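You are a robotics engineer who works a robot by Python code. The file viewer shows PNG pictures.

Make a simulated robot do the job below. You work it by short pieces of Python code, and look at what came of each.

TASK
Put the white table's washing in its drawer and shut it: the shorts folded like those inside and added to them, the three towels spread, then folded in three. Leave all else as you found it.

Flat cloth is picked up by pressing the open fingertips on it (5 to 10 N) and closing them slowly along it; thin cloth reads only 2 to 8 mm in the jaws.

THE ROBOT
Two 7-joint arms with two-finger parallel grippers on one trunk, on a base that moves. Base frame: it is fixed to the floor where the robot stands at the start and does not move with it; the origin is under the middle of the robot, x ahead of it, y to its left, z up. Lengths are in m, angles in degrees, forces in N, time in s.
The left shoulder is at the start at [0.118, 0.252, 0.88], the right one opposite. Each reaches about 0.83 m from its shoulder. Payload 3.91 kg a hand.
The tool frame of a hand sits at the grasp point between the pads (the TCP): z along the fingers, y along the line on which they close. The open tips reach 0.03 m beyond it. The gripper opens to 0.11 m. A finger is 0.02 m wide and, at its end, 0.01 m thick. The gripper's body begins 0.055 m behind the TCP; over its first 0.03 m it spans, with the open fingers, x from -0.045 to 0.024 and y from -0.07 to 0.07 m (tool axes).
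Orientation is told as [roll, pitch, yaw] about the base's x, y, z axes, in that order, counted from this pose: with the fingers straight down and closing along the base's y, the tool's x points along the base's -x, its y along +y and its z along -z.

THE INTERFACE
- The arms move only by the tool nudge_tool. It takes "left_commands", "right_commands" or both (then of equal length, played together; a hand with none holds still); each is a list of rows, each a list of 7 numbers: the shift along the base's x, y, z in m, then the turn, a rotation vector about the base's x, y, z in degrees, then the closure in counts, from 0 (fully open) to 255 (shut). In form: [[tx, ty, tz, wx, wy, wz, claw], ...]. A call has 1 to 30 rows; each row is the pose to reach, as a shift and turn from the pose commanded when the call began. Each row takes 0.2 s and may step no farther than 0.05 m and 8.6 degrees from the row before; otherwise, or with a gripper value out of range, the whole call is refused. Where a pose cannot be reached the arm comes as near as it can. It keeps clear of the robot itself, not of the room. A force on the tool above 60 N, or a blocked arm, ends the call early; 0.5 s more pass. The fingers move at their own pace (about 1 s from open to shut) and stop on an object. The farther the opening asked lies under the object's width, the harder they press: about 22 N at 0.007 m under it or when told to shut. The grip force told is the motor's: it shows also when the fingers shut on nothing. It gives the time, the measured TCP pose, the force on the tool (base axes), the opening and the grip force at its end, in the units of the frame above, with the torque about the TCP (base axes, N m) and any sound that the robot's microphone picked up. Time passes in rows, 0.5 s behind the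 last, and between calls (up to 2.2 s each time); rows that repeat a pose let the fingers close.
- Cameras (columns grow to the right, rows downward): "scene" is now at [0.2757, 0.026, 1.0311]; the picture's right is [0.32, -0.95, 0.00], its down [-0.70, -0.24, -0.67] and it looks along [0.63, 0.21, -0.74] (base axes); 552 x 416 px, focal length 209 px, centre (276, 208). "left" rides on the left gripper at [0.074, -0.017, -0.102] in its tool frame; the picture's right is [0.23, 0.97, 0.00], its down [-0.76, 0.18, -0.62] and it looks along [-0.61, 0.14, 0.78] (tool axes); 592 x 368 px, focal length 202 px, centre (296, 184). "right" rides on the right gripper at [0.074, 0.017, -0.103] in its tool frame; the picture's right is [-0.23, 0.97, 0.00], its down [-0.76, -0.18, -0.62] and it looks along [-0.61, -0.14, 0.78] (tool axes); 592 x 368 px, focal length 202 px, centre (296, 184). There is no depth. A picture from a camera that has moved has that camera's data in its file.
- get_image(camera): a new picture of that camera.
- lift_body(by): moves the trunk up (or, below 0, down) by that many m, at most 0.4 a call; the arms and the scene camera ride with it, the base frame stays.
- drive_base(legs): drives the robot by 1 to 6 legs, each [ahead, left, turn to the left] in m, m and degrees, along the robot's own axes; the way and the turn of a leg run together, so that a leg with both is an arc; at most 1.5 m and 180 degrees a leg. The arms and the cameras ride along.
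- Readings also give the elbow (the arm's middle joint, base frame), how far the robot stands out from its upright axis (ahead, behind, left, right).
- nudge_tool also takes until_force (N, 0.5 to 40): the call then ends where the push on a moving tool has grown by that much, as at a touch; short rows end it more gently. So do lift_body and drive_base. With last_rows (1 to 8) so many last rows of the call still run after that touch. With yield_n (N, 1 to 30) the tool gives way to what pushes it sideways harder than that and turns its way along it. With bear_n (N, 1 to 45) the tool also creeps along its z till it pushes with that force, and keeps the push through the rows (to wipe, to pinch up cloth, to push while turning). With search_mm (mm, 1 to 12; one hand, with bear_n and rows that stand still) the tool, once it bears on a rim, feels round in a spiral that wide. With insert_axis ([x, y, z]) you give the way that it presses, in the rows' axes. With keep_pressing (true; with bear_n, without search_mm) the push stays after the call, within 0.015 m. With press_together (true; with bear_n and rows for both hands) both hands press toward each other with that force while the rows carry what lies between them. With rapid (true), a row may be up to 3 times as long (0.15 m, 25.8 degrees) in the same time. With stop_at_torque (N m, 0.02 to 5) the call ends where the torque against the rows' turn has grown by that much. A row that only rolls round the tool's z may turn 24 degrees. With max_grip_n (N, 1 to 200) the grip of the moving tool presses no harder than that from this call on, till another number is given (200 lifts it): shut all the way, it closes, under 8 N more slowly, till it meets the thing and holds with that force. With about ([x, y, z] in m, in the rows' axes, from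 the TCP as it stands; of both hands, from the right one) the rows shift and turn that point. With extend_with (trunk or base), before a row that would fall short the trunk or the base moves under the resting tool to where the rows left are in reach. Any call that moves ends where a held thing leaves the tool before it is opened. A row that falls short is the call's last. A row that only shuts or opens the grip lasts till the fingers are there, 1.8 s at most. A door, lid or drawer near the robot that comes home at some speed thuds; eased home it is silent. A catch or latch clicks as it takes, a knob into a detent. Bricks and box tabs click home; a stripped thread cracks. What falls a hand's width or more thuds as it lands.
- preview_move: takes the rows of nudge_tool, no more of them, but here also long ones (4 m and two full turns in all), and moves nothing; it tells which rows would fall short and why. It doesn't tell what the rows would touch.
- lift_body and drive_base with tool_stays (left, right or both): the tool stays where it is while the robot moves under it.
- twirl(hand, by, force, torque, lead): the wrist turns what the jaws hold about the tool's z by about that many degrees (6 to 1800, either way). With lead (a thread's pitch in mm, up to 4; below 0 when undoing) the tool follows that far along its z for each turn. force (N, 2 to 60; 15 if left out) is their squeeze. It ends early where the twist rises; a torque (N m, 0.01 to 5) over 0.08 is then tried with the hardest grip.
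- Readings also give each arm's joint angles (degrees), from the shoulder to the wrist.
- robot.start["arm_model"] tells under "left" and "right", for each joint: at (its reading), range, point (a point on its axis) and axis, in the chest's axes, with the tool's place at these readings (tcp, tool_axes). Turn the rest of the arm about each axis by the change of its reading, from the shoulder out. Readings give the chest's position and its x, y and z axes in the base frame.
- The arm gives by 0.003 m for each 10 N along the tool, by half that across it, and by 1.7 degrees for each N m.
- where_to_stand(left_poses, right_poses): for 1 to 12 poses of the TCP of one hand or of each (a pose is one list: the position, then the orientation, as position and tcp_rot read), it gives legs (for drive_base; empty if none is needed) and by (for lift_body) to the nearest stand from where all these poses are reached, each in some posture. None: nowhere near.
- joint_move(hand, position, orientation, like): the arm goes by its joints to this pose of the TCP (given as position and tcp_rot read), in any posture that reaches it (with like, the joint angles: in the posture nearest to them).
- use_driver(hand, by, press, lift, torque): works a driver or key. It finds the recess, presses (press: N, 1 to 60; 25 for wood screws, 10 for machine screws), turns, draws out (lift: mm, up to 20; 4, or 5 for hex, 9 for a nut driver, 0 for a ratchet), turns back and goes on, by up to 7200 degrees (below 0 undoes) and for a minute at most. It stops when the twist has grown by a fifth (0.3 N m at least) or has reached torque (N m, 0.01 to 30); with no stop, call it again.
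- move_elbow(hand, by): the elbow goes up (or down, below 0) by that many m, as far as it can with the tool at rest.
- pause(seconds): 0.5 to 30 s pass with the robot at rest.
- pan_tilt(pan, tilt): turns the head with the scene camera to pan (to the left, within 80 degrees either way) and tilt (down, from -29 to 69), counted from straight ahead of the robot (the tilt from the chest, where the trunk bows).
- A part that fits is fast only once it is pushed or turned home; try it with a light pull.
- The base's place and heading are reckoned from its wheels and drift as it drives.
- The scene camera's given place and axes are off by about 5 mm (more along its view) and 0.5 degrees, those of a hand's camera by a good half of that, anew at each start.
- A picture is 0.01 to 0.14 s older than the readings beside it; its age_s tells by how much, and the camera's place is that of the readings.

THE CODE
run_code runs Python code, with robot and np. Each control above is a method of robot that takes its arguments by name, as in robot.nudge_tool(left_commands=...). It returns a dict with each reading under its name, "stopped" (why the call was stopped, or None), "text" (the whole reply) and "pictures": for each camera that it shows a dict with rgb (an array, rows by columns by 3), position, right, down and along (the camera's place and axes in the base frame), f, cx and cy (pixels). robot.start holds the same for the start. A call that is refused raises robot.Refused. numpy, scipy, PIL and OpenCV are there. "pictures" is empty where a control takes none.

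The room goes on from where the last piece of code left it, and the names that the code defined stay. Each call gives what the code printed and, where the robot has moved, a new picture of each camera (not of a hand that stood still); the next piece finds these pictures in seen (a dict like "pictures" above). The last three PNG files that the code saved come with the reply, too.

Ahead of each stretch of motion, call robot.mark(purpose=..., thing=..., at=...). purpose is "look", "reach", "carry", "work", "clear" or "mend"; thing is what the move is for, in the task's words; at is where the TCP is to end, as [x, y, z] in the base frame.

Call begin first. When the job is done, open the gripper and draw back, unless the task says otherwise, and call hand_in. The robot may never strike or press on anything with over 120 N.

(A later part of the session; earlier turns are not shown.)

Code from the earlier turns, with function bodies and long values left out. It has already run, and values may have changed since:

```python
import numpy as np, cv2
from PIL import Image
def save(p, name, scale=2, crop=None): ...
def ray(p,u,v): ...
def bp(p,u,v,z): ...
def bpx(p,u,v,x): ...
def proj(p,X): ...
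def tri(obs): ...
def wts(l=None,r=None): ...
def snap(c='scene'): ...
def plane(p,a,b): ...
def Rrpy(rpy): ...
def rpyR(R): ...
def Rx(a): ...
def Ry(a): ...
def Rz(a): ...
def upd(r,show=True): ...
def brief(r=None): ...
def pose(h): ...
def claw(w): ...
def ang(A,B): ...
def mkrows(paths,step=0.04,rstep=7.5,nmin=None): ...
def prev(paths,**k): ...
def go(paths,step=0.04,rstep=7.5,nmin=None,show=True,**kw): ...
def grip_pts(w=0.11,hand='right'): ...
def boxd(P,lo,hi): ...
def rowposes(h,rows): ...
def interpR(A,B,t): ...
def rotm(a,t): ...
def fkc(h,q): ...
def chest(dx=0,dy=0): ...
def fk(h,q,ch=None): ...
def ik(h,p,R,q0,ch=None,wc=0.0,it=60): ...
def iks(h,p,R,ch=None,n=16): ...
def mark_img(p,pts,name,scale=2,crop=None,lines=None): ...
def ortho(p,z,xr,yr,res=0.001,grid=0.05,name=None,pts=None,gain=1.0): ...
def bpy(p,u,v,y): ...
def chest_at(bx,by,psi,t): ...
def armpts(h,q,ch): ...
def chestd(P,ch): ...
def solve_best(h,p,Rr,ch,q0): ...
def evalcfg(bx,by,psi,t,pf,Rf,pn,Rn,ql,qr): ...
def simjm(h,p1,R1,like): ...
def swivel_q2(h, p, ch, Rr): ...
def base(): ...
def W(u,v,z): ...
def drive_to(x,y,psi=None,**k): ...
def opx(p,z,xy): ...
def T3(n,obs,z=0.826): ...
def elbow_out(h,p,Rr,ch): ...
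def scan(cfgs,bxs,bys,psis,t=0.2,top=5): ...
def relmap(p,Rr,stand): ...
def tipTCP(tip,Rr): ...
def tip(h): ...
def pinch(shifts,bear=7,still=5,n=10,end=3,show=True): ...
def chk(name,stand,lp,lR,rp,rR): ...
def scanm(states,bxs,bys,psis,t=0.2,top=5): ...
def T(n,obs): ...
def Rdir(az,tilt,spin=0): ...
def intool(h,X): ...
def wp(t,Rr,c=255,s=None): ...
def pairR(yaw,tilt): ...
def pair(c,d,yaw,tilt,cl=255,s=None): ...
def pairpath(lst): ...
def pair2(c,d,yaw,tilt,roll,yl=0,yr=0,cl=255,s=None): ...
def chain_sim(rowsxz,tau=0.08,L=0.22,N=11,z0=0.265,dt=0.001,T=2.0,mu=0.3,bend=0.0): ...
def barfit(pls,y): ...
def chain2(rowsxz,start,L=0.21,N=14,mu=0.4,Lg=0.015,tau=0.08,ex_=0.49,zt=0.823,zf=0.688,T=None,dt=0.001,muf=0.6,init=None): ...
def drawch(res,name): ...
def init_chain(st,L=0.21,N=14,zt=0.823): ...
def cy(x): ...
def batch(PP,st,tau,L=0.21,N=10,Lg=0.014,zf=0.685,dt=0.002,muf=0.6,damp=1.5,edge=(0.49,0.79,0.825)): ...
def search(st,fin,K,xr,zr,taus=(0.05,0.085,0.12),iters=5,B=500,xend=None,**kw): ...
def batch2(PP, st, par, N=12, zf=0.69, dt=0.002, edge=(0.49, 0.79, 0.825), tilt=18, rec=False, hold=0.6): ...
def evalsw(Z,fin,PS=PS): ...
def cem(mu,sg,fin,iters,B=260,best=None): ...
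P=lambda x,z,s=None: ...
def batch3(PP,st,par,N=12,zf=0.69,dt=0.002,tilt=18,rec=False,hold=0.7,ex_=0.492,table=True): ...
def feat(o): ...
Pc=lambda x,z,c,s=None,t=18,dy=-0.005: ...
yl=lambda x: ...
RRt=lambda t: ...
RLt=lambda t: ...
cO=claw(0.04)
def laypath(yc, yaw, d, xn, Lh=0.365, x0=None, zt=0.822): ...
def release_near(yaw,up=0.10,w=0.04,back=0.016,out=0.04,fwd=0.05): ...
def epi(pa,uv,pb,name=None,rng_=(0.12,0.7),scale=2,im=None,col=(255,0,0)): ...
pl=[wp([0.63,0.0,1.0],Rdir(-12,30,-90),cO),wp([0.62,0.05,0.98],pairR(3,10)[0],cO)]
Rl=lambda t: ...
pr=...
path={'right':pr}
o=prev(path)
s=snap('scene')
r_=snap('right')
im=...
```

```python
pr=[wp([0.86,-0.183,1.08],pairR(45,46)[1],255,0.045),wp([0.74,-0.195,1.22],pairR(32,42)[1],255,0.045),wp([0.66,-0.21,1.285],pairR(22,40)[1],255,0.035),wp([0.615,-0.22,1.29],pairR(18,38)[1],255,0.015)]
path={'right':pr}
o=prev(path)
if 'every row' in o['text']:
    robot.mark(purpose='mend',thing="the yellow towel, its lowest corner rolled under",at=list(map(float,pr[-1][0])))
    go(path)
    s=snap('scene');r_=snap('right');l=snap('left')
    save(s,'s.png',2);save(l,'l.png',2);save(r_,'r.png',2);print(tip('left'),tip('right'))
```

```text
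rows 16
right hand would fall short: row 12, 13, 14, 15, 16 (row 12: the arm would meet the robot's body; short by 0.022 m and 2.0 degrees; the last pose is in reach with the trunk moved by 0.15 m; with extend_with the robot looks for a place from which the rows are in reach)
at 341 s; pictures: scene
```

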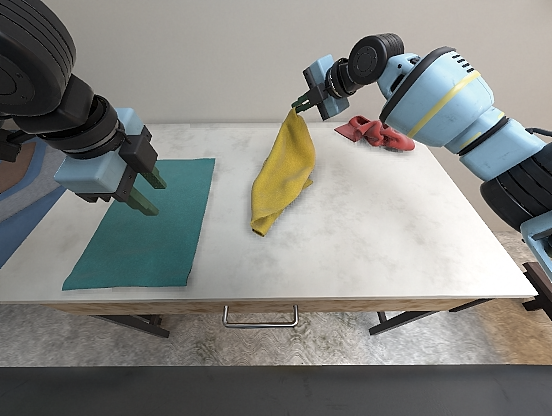

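```python
for end in ([0.66,-0.25,1.29],[0.68,-0.25,1.29],[0.70,-0.25,1.29]):
    pr=[wp([0.86,-0.19,1.08],pairR(45,46)[1],255,0.045),wp([0.76,-0.215,1.215],pairR(34,42)[1],255,0.045),wp([end[0]+0.025,-0.242,1.28],pairR(26,38)[1],255,0.03),wp(end,pairR(24,37)[1],255,0.014)]
    path={'right':pr}
    o=prev(path)
    if 'every row' in o['text']:
        robot.mark(purpose='mend',thing="the yellow towel, its lowest corner rolled under",at=list(map(float,pr[-1][0])))
        go(path)
        s=snap('scene');r_=snap('right');l=snap('left')
        save(s,'s.png',2);save(l,'l.png',2);save(r_,'r.png',2);print(tip('left'),tip('right'))
        break
```

```text
rows 14
right hand would fall short: row 14 (row 14: the arm would meet the robot's body; short by 0.01 m and 1.0 degrees; the last pose is in reach with the trunk moved by -0.05 m; with extend_with the robot looks for a place from which the rows are in reach)
rows 13
every row is in reach
  l [0.6139, 0.0509, 1.0097] [9.8, -0.1, -87.1] F [-0.8, 0.1, 0.0] w 0.0406 g 0.1 q [134.6, 49.3, -83.7, 124.6, 97.3, -96.0, -14.4] el [0.4699, 0.3319, 1.143]
  r [0.6638, -0.2571, 1.314] [-37.0, 0.1, 114.0] F [0.2, -0.5, -1.0] w 0.0043 g 22.1 q [153.1, 27.4, -59.6, 92.1, 93.9, -107.9, -41.2] el [0.537, -0.5321, 1.26]
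  > right joints allow a turn about the tool's z of: [70.0, -130.0]
  > robot x, y, heading: [0.1921, -0.1682, 3.3]
  > stops so far: 3
[0.61900236 0.05110681 0.98013781] [ 0.68031057 -0.24979479  1.29004097]
at 345 s; pictures: scene, right, s.png, l.png, r.png
```

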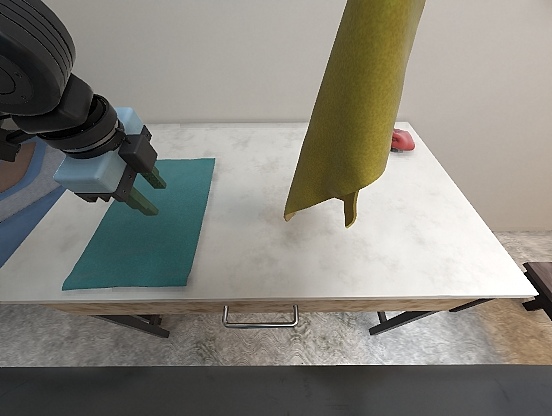

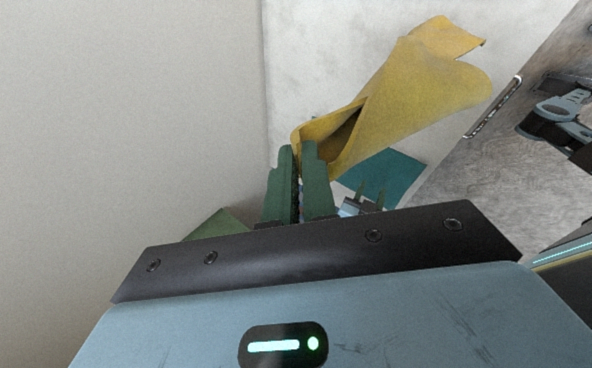

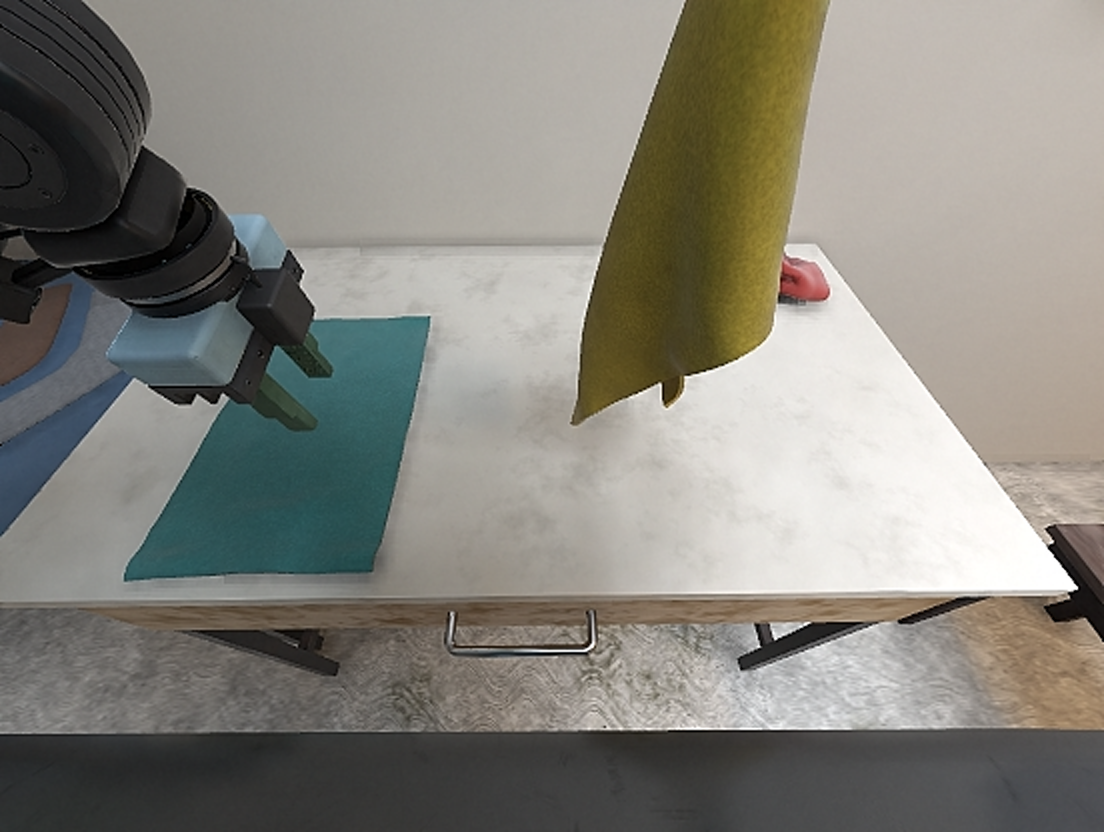

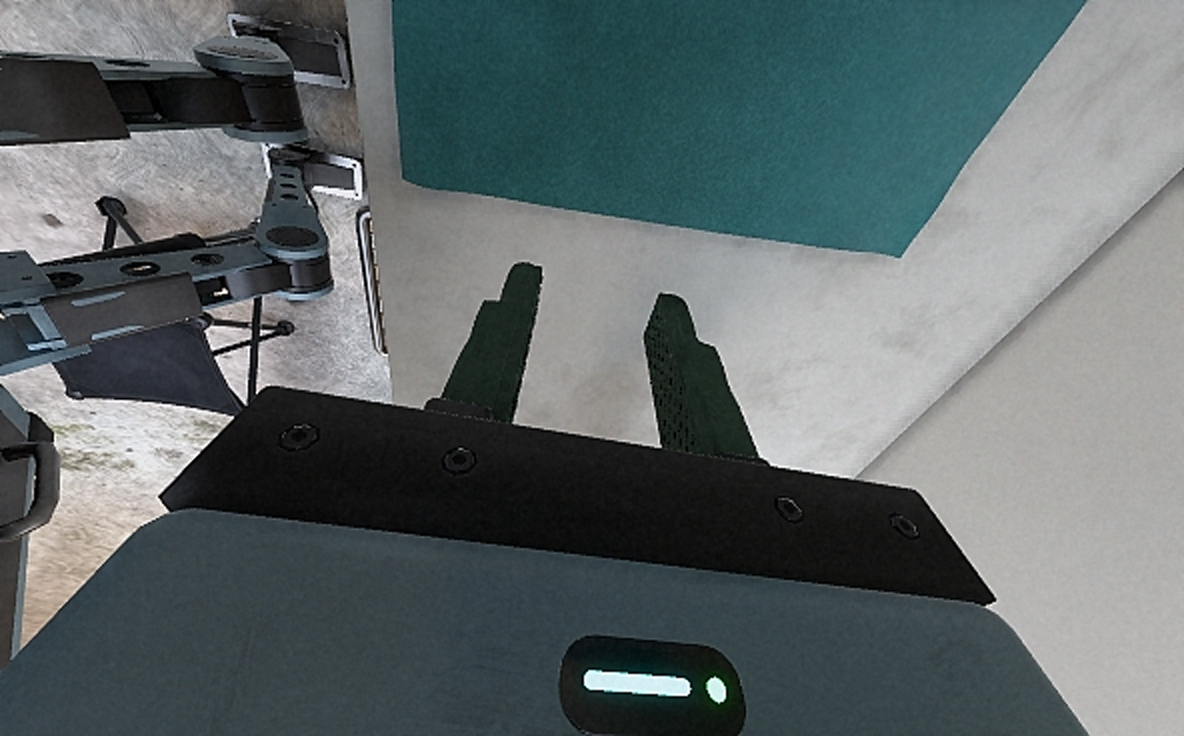

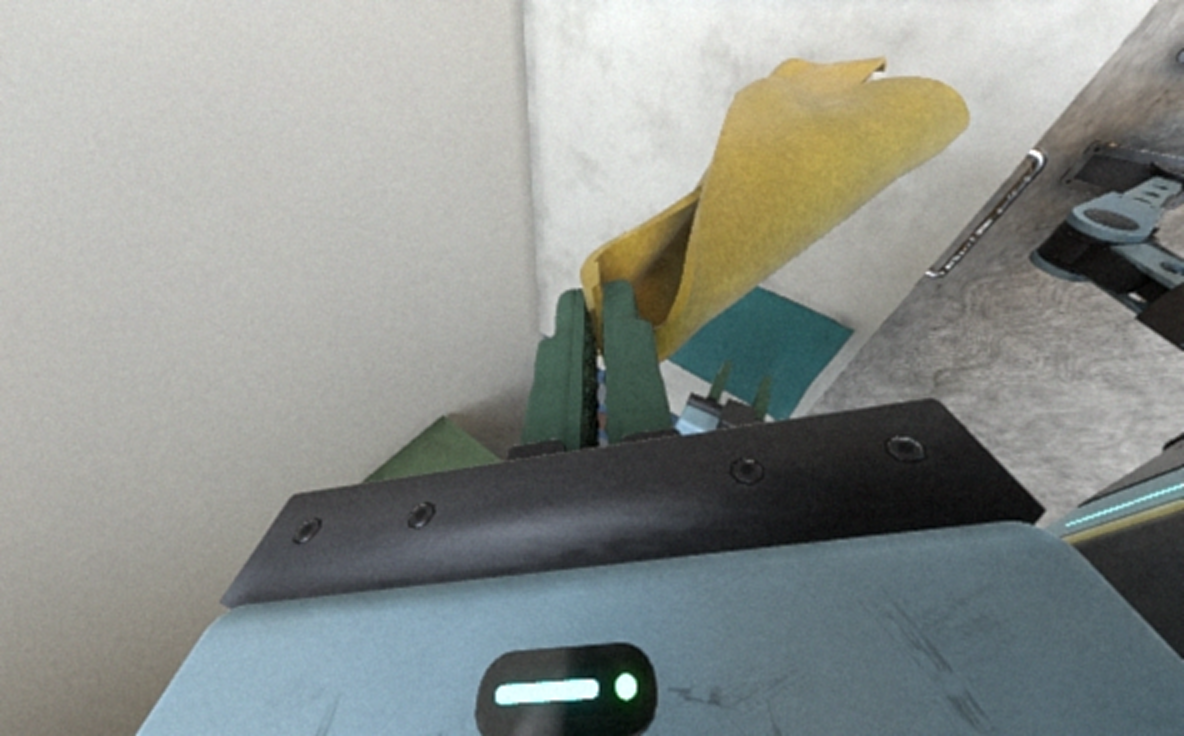

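```python
upd(robot.pause(seconds=2.5),show=False)
s=snap('scene');r_=snap('right');s2=snap('scene')
print(np.abs(s['rgb'].astype(int)-s2['rgb']).mean())
save(s,'s.png',7,crop=(265,110,415,250));save(r_,'r.png',4,crop=(270,0,550,200))
```

```text
1.5590553581382385
at 350 s; pictures: scene, s.png, r.png
```

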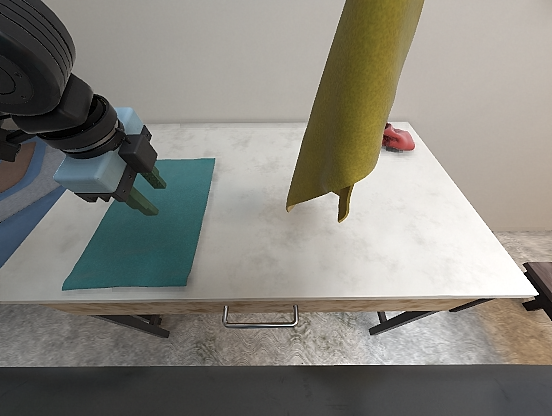

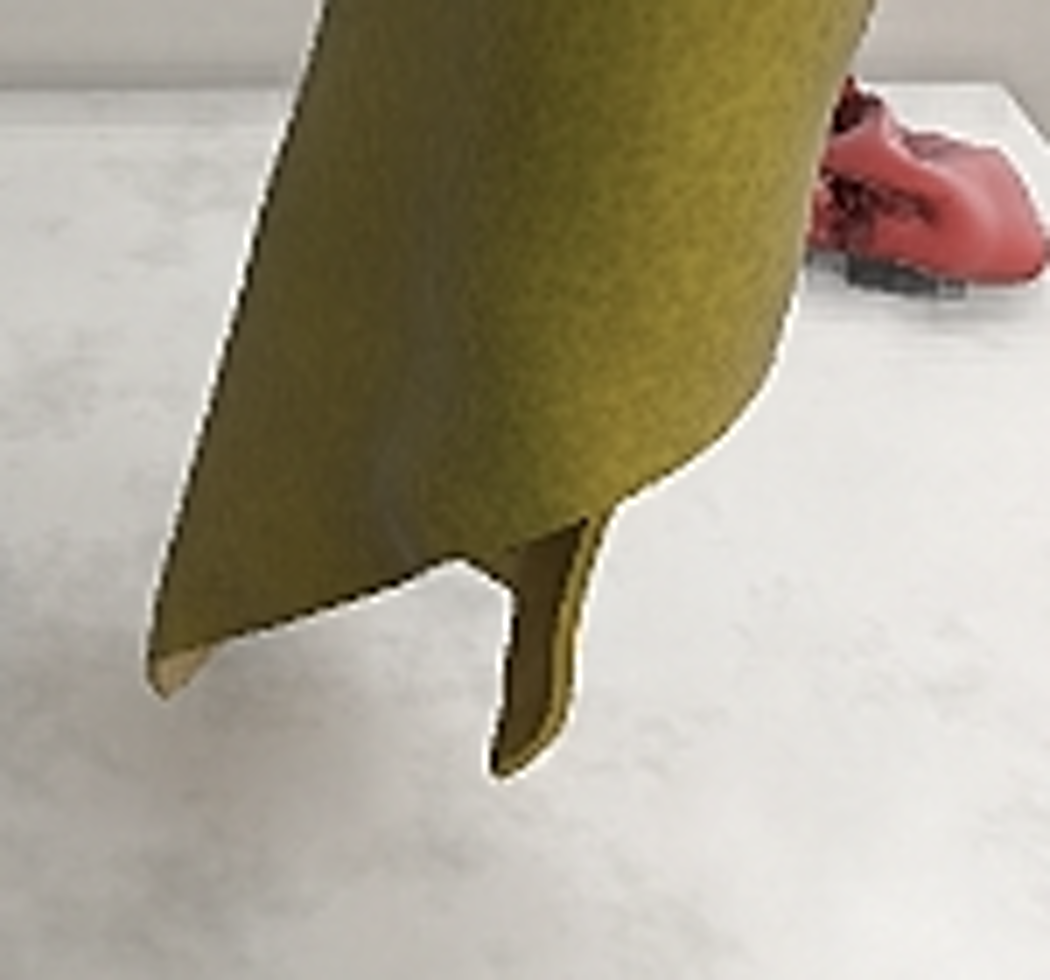

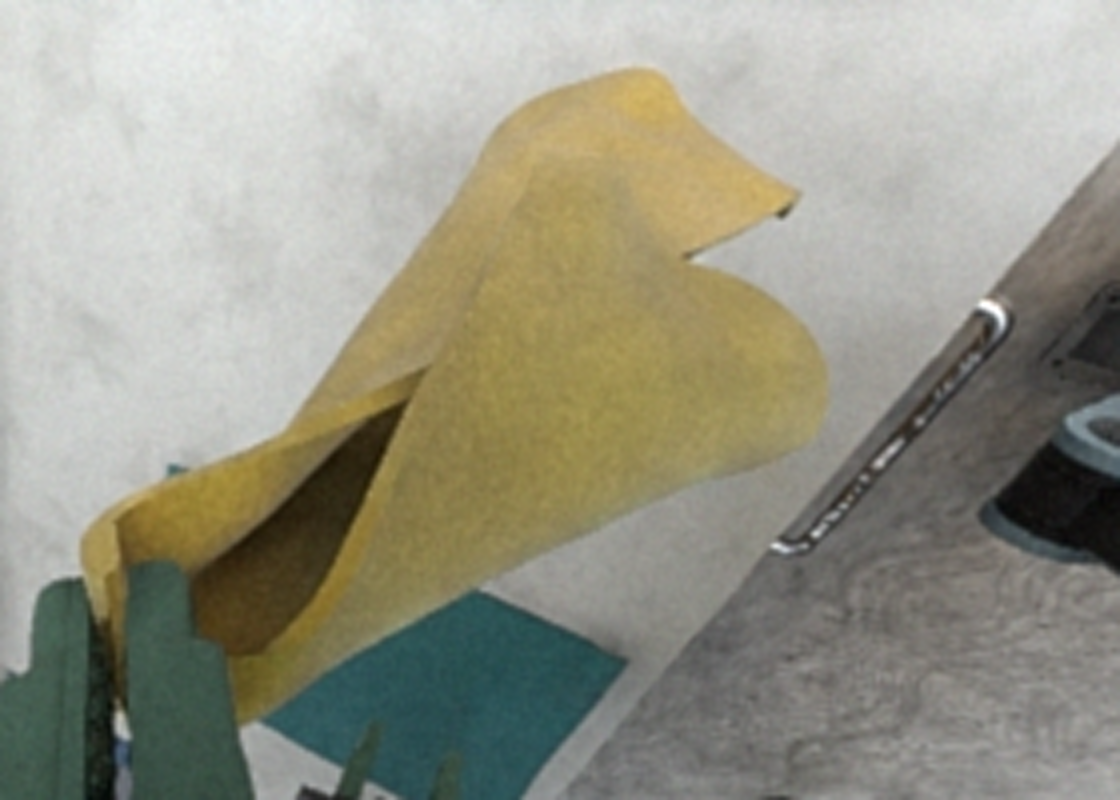

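```python
E=T('E',[(s,336.5,221),(r_,466,53)]);tr=tip('right');print(E-tr)
def ease(p0,p1,R0_,R1_,n,c0=None,c1=None):
    out=[]
    for i in range(1,n+1):
        t=i/n;u=t*t*(3-2*t)
        out.append(wp(np.array(p0)*(1-u)+np.array(p1)*u,interpR(R0_,R1_,u),255 if c0 is None else c0*(1-u)+c1*u,0.05))
    return out
n=20
pr=ease(tr,[0.835,-0.17,1.33],pose('right')[1],pairR(0,50)[1],n)
Rg=Rdir(-25,78,0)
pl=[]
t0_=tip('left');RL0=pose('left')[1]
for i in range(1,n+1):
    u=i/n;p=t0_*(1-u)+np.array([0.685,-0.13,0.985])*u+np.array([0.03,0.03,0])*np.sin(np.pi*u)
    pl.append(wp(p,interpR(RL0,Rg,u),claw(0.05),0.05))
path={'left':pl,'right':pr}
o=prev(path)
```

```text
E [ 0.6119 -0.2555  0.9382] [[1.8, 1.3], [-3.1, 1.8]]
[-0.06831404 -0.00581519 -0.35181317]
rows 20
every row is in reach
at 352 s; pictures: scene
```

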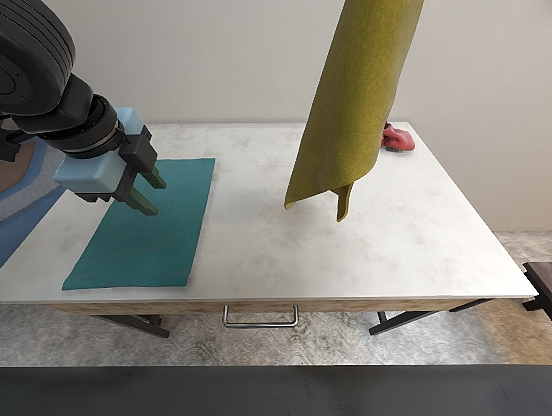

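```python
pl=[]
for i in range(1,n+1):
    u=i/n;p=t0_*(1-u)+np.array([0.694,-0.112,0.998])*u+np.array([0.03,0.03,0])*np.sin(np.pi*u)
    pl.append(wp(p,interpR(RL0,Rg,u),claw(0.05),0.05))
robot.mark(purpose='reach',thing="the yellow towel's hanging corner",at=[0.765,-0.145,1.0])
go({'left':pl,'right':pr})
s=snap('scene');r_=snap('right');l=snap('left')
save(s,'s.png',5,crop=(150,60,380,250));save(l,'l.png',2);save(r_,'r.png',2);print(tip('left'),tip('right'))
```

```text
l [0.6675, -0.0994, 1.0041] [0.2, -77.9, -25.0] F [-0.6, 0.6, 0.5] w 0.0503 g 0.1 q [99.0, 37.7, -77.5, 140.6, 4.2, -75.2, 73.5] el [0.504, 0.2818, 0.985]
  r [0.8121, -0.1711, 1.3488] [-49.9, 0.1, 89.9] F [0.5, -0.5, -1.2] w 0.0043 g 21.4 q [157.7, 2.1, -74.0, 52.3, 68.5, -95.7, -40.6] el [0.5388, -0.3861, 1.2899]
  > left joints allow a turn about the tool's z of: [320.0, -170.0]
  > right joints allow a turn about the tool's z of: [220.0, -130.0]
  > robot x, y, heading: [0.1921, -0.1682, 3.3]
  > stops so far: 3
[ 0.69412927 -0.11170189  0.99781148] [ 0.83504755 -0.17117378  1.32947632]
at 358 s; pictures: scene, right, left, s.png, l.png, r.png
```

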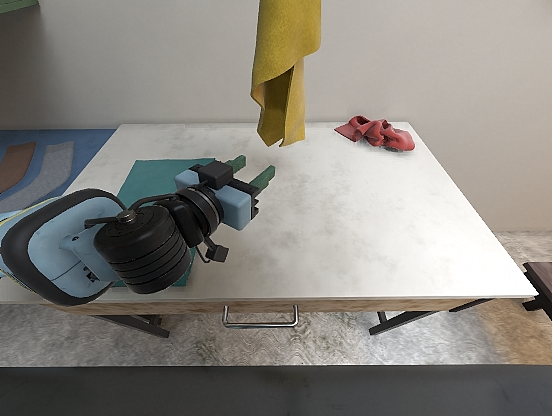

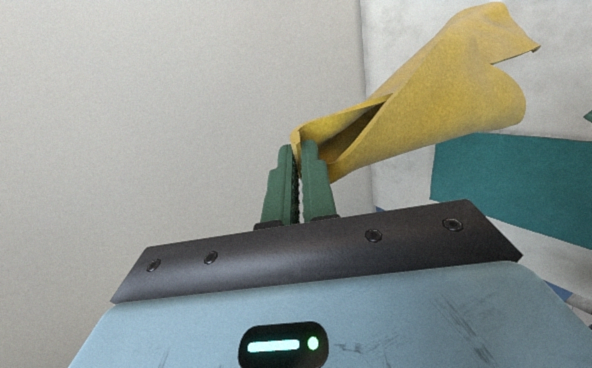

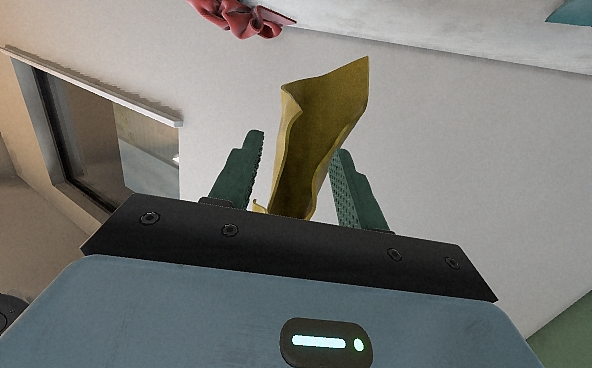

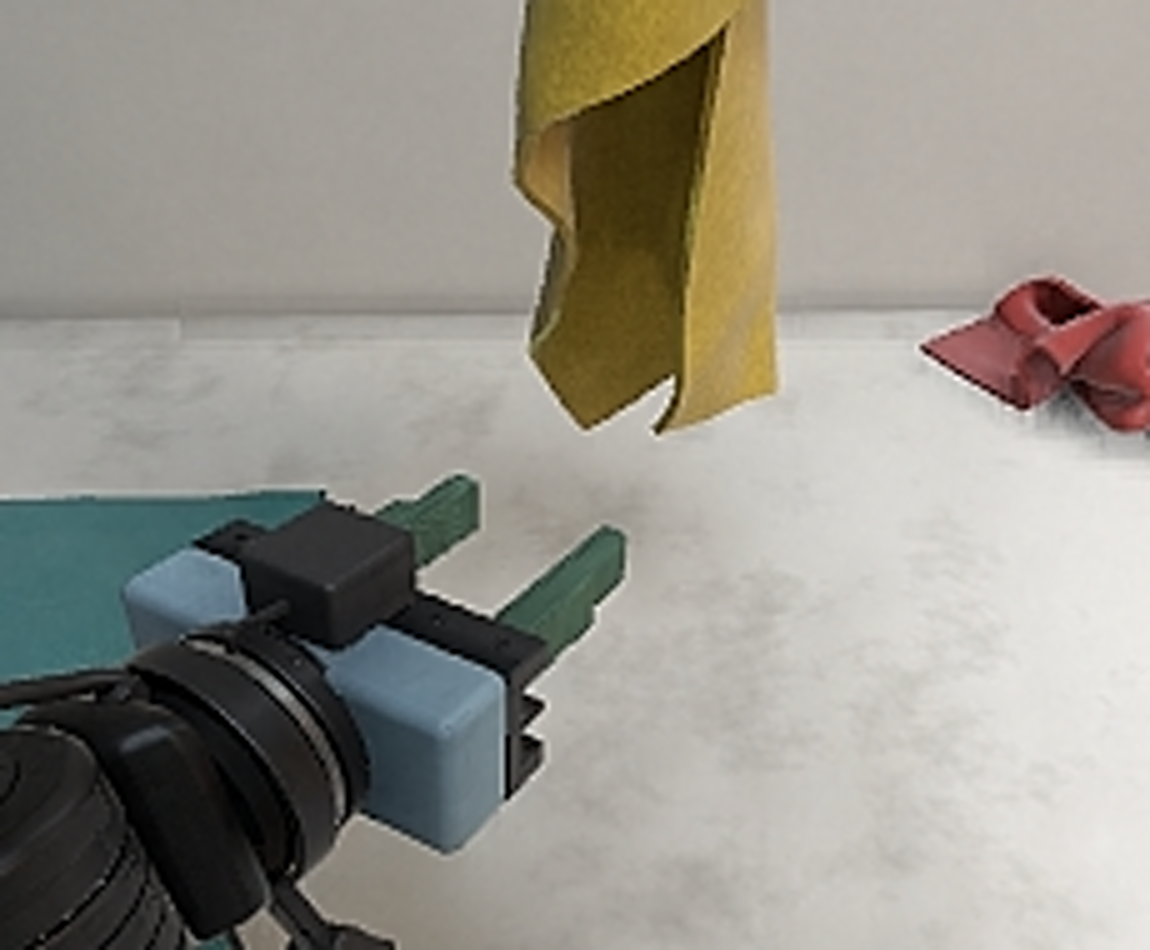

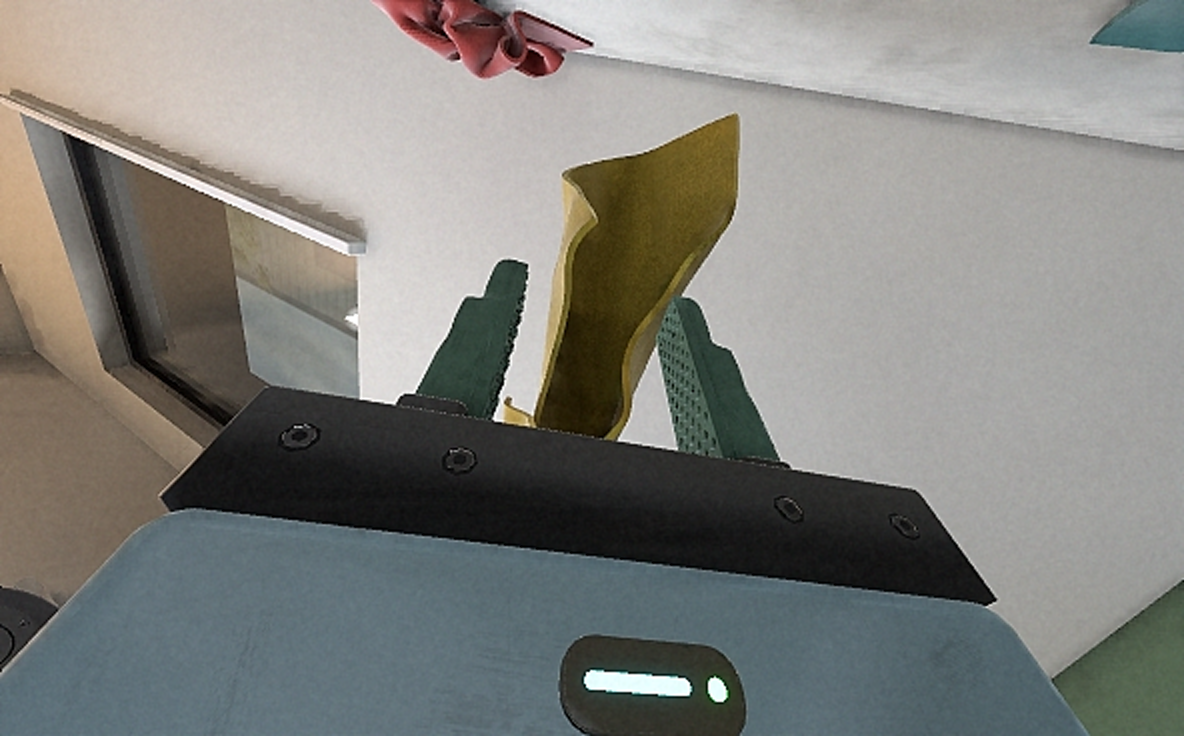

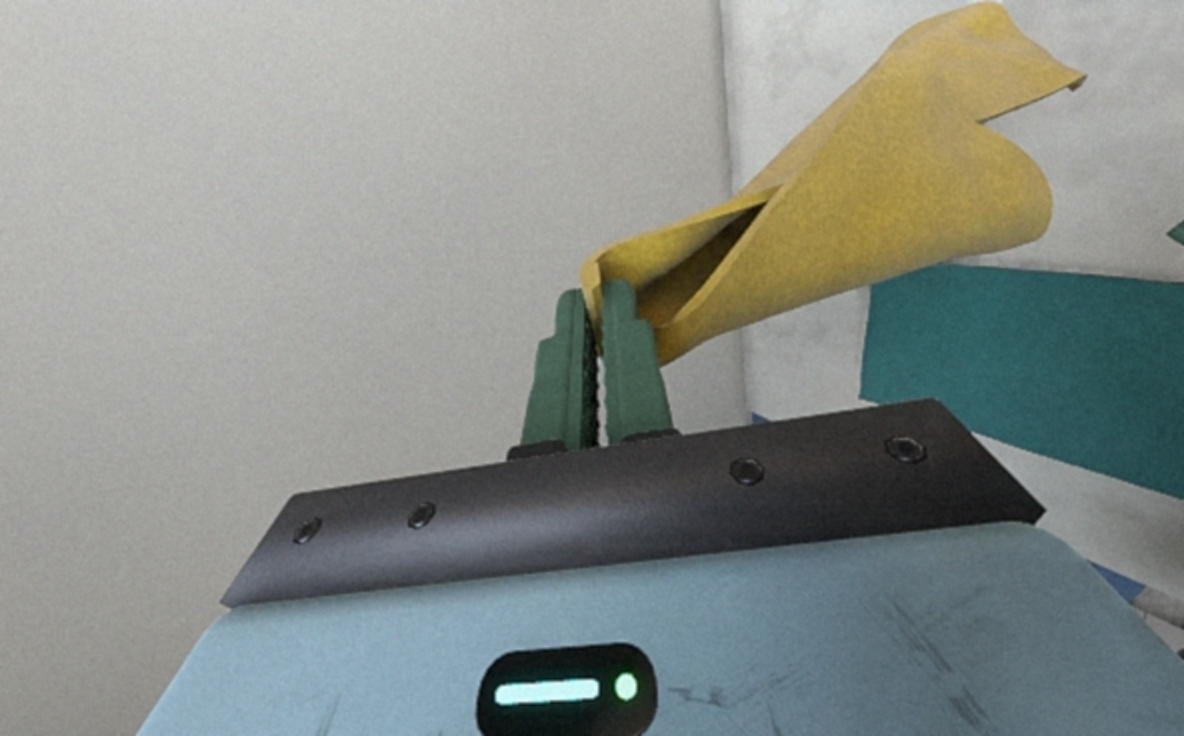

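```python
s=snap('scene');l=snap('left');r_=snap('right')
save(s,'s.png',10,crop=(240,90,330,165));save(l,'l.png',6,crop=(240,40,390,200))
```

```text
at 360 s; pictures: s.png, l.png
```

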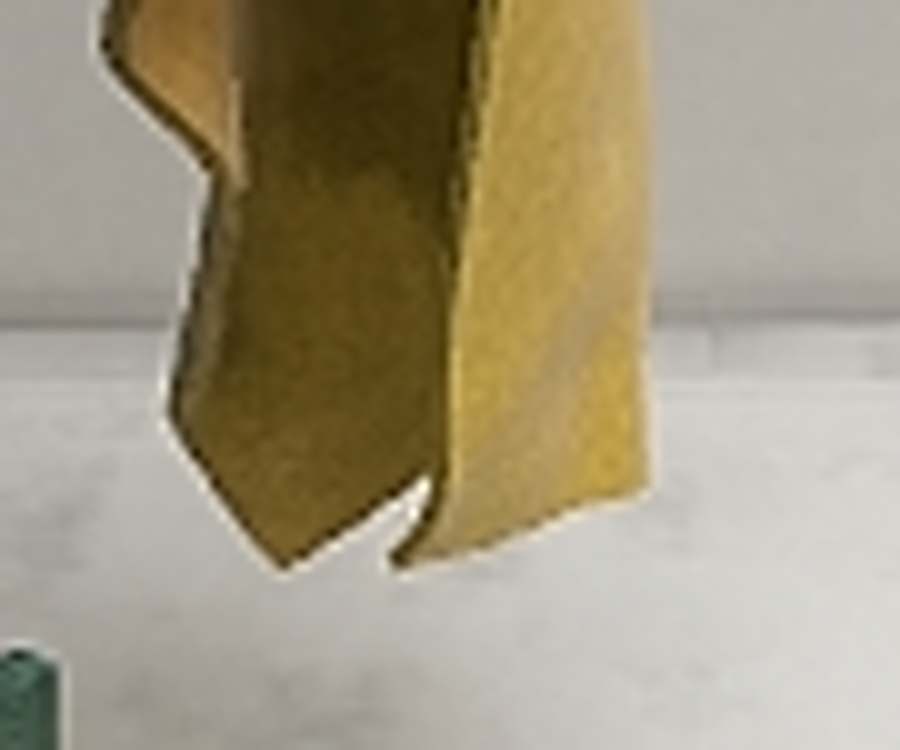

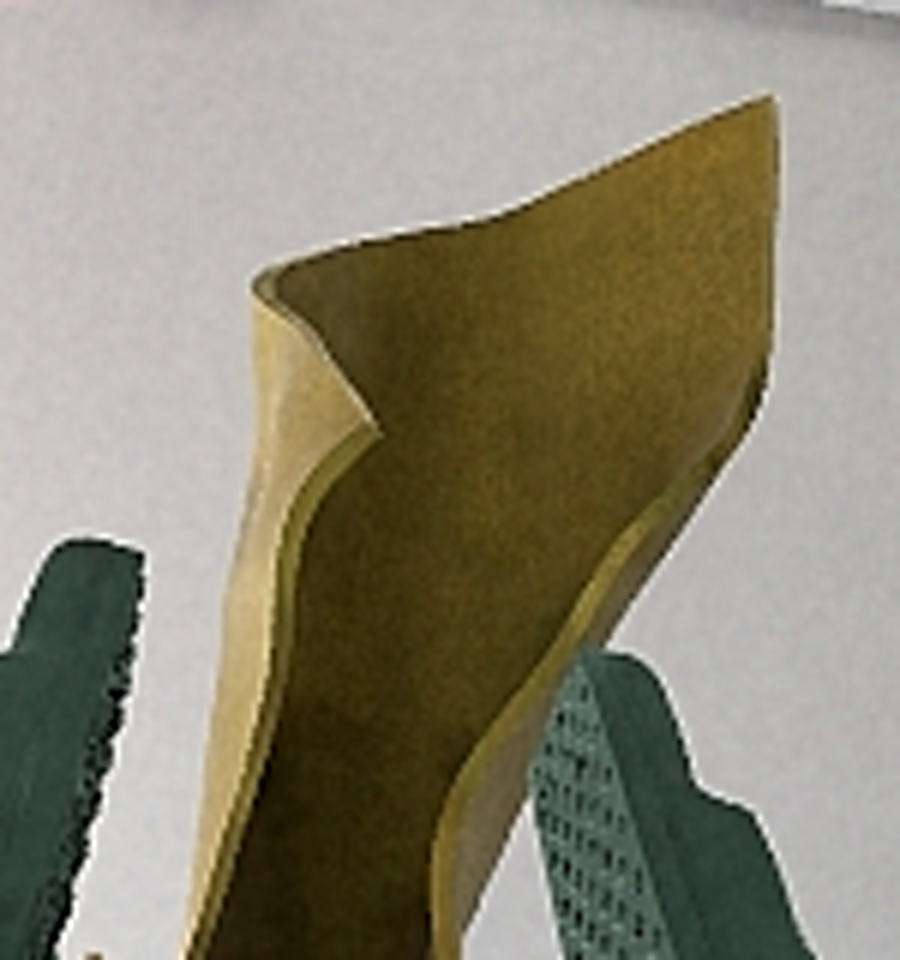

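```python
E=T('E',[(s,279.3,146.8),(l,303.5,112.3)]);K=T('kink',[(s,305,139),(l,282,88)]);D=T('D',[(s,268.3,147.2),(l,369,56)])
E2=T('edge',[(s,285,135),(l,288,127)])
print(intool('left',E),intool('left',K),intool('left',E2),intool('left',D))
```

```text
E [ 0.7731 -0.1421  0.9765] [[-0.9, -0.5], [-1.5, -1.2]]
kink [ 0.8299 -0.1996  0.9599] [[-0.8, -0.7], [-1.4, -1.2]]
D [ 0.881  -0.1073  0.8966] [[-1.0, -0.5], [-1.7, -1.4]]
edge [ 0.7795 -0.1559  0.9989] [[0.4, 0.3], [0.7, 0.6]]
[0.0031 0.0055 0.117 ] [ 0.0035 -0.0228  0.1945] [-0.0212 -0.0043  0.1237] [0.0638 0.0823 0.2153]
at 360 s; pictures: none, as the robot has not moved
```

```python
p,Rr=pose('left');c5=claw(0.05)
q1=p+Rr@[-0.011,-0.004,0.07];q2=p+Rr@[-0.012,-0.005,0.118]
go({'left':[(q1,Rr,c5,0.03),(q2,Rr,claw(0.04),0.018),(q2,Rr,215,0.01),(q2,Rr,255,0.01)]})
s=snap('scene');l=snap('left')
save(s,'s.png',6,crop=(180,60,350,200));save(l,'l.png',4,crop=(180,20,420,240))
```

```text
l [0.7728, -0.1533, 0.9918] [0.4, -77.8, -25.2] F [-0.5, 0.4, 0.7] w 0.0031 g 17.8 q [101.0, 26.0, -77.9, 115.6, 4.9, -62.2, 71.2] el [0.539, 0.2231, 0.9849]
  r [0.8119, -0.1708, 1.3496] [-49.9, 0.1, 89.9] F [0.5, -0.6, -1.2] w 0.0043 g 21.6 q [157.5, 2.2, -74.0, 52.4, 68.4, -95.7, -40.5] el [0.5391, -0.386, 1.2911]
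  > left joints allow a turn about the tool's z of: [320.0, -170.0]
  > robot x, y, heading: [0.1921, -0.1682, 3.3]
  > stops so far: 3
at 363 s; pictures: scene, left, s.png, l.png
```

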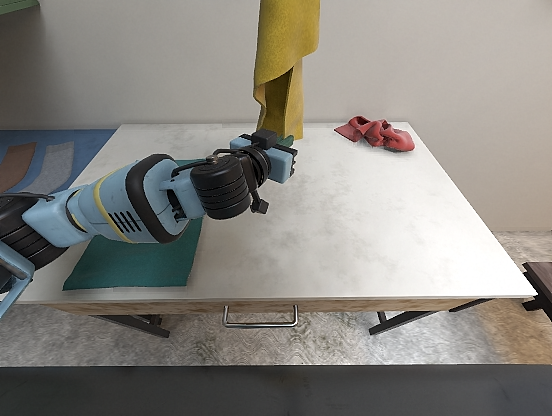

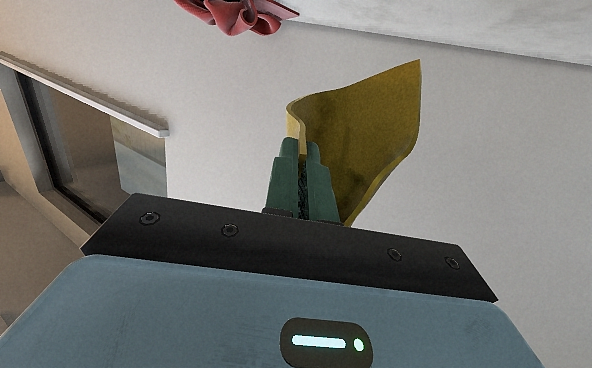

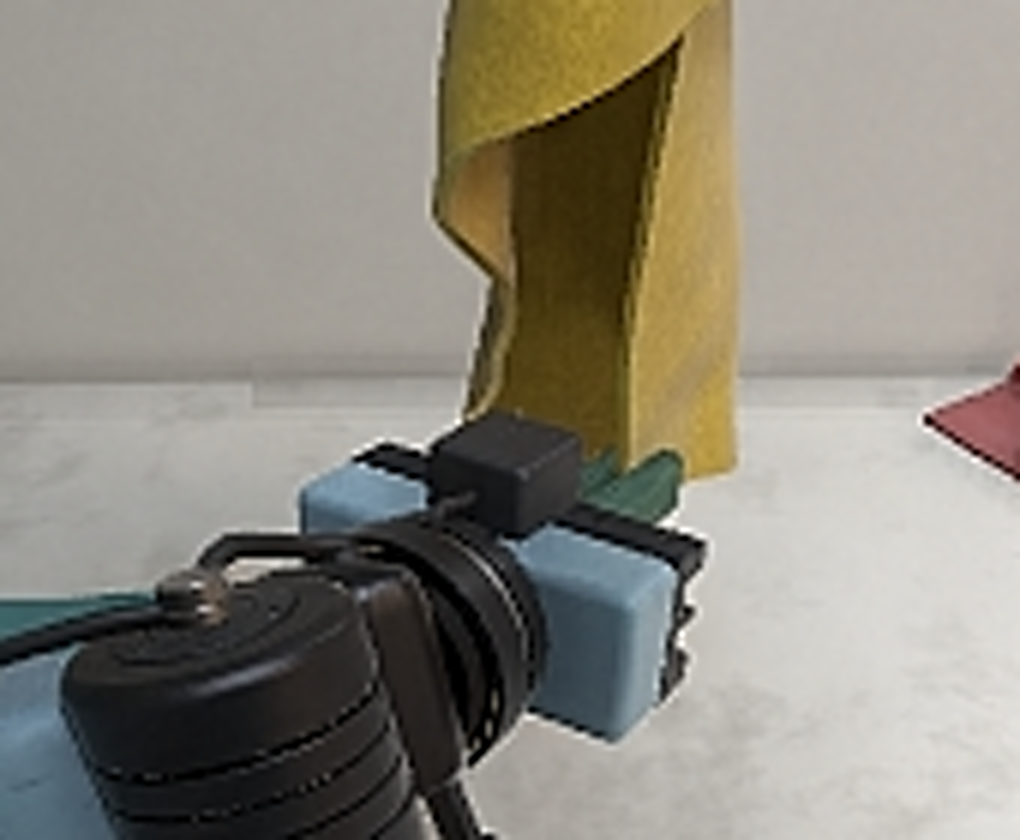

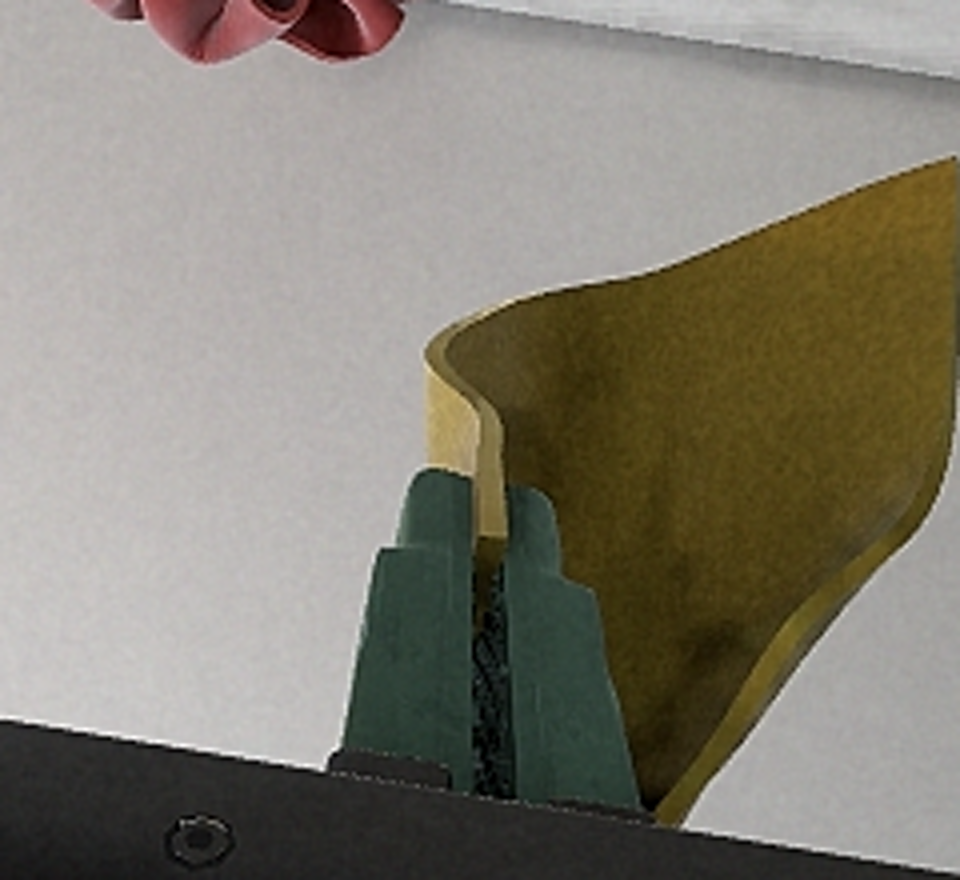

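```python
tl,tr=tip('left'),tip('right');print(np.linalg.norm(tr-tl))
v0=(tr-tl);v1=Rz(15)@np.array([0,-0.333,0]);l1=np.array([0.80,-0.055,1.14])
n=28;pl=[];pr=[]
from scipy.spatial.transform import Rotation as Rot
ax=np.cross(v0,v1);an_=np.arccos(v0@v1/np.linalg.norm(v0)/np.linalg.norm(v1));ax/=np.linalg.norm(ax)
for i in range(1,n+1):
    u=i/n;w=min(1,u/0.85);w=w*w*(3-2*w)*0.5+0.5*w
    L_=np.linalg.norm(v0)*(1-w)+0.333*w-0.02*np.sin(np.pi*w)
    v=Rot.from_rotvec(ax*an_*w).apply(v0/np.linalg.norm(v0))*L_
    pL=tl*(1-w)+l1*w-np.array([0,0,0.035])*np.sin(np.pi*w)
    pl.append(wp(pL,Rdir(-25+35*u,78-33*u**1.5,-90*w),255,0.05))
    pr.append(wp(pL+v,Rdir(50*w,50+20*w,90-180*u),255,0.05))
path={'left':pl,'right':pr}
o=prev(path,rstep=8.4)
print(max(p[0][2] for p in pr))
```

```text
0.3466712654656236
rows 28
every row is in reach
1.3478980314242348
at 363 s; pictures: scene
```

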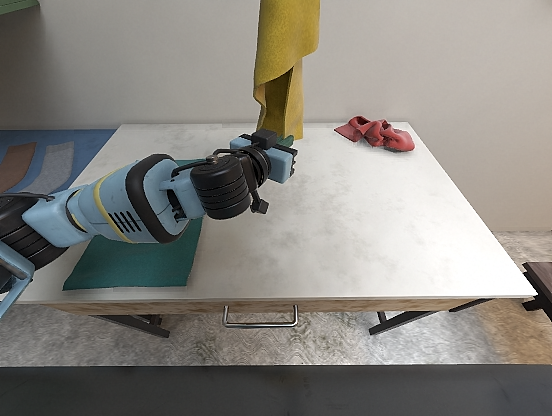

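```python
robot.mark(purpose='work',thing='the yellow towel, opened out by its long edge',at=list(map(float,pl[-1][0])))
go(path,rstep=8.4)
s=snap('scene');r_=snap('right');l=snap('left')
save(s,'s.png',2);save(l,'l.png',2);save(r_,'r.png',2);print(tip('left'),tip('right'))
```

```text
l [0.7783, -0.0592, 1.1609] [45.1, 0.1, -80.0] F [-0.9, 0.0, 0.1] w 0.0031 g 18.0 q [146.2, 21.3, -85.4, 94.4, 70.1, -93.4, -12.6] el [0.5351, 0.196, 1.2222]
  r [0.8683, -0.3977, 1.1505] [70.0, 0.2, -40.2] F [0.1, 0.0, -0.6] w 0.0043 g 21.4 q [107.6, 50.6, -45.0, 86.7, 97.9, -56.2, 72.4] el [0.518, -0.6469, 1.0511]
  > left joints allow a turn about the tool's z of: [160.0, -200.0]
  > right joints allow a turn about the tool's z of: [100.0, -240.0]
  > robot x, y, heading: [0.1921, -0.1682, 3.3]
  > stops so far: 3
[ 0.79922094 -0.05547354  1.13972389] [ 0.8864686  -0.37614488  1.14023946]
at 369 s; pictures: scene, right, left, s.png, l.png, r.png
```

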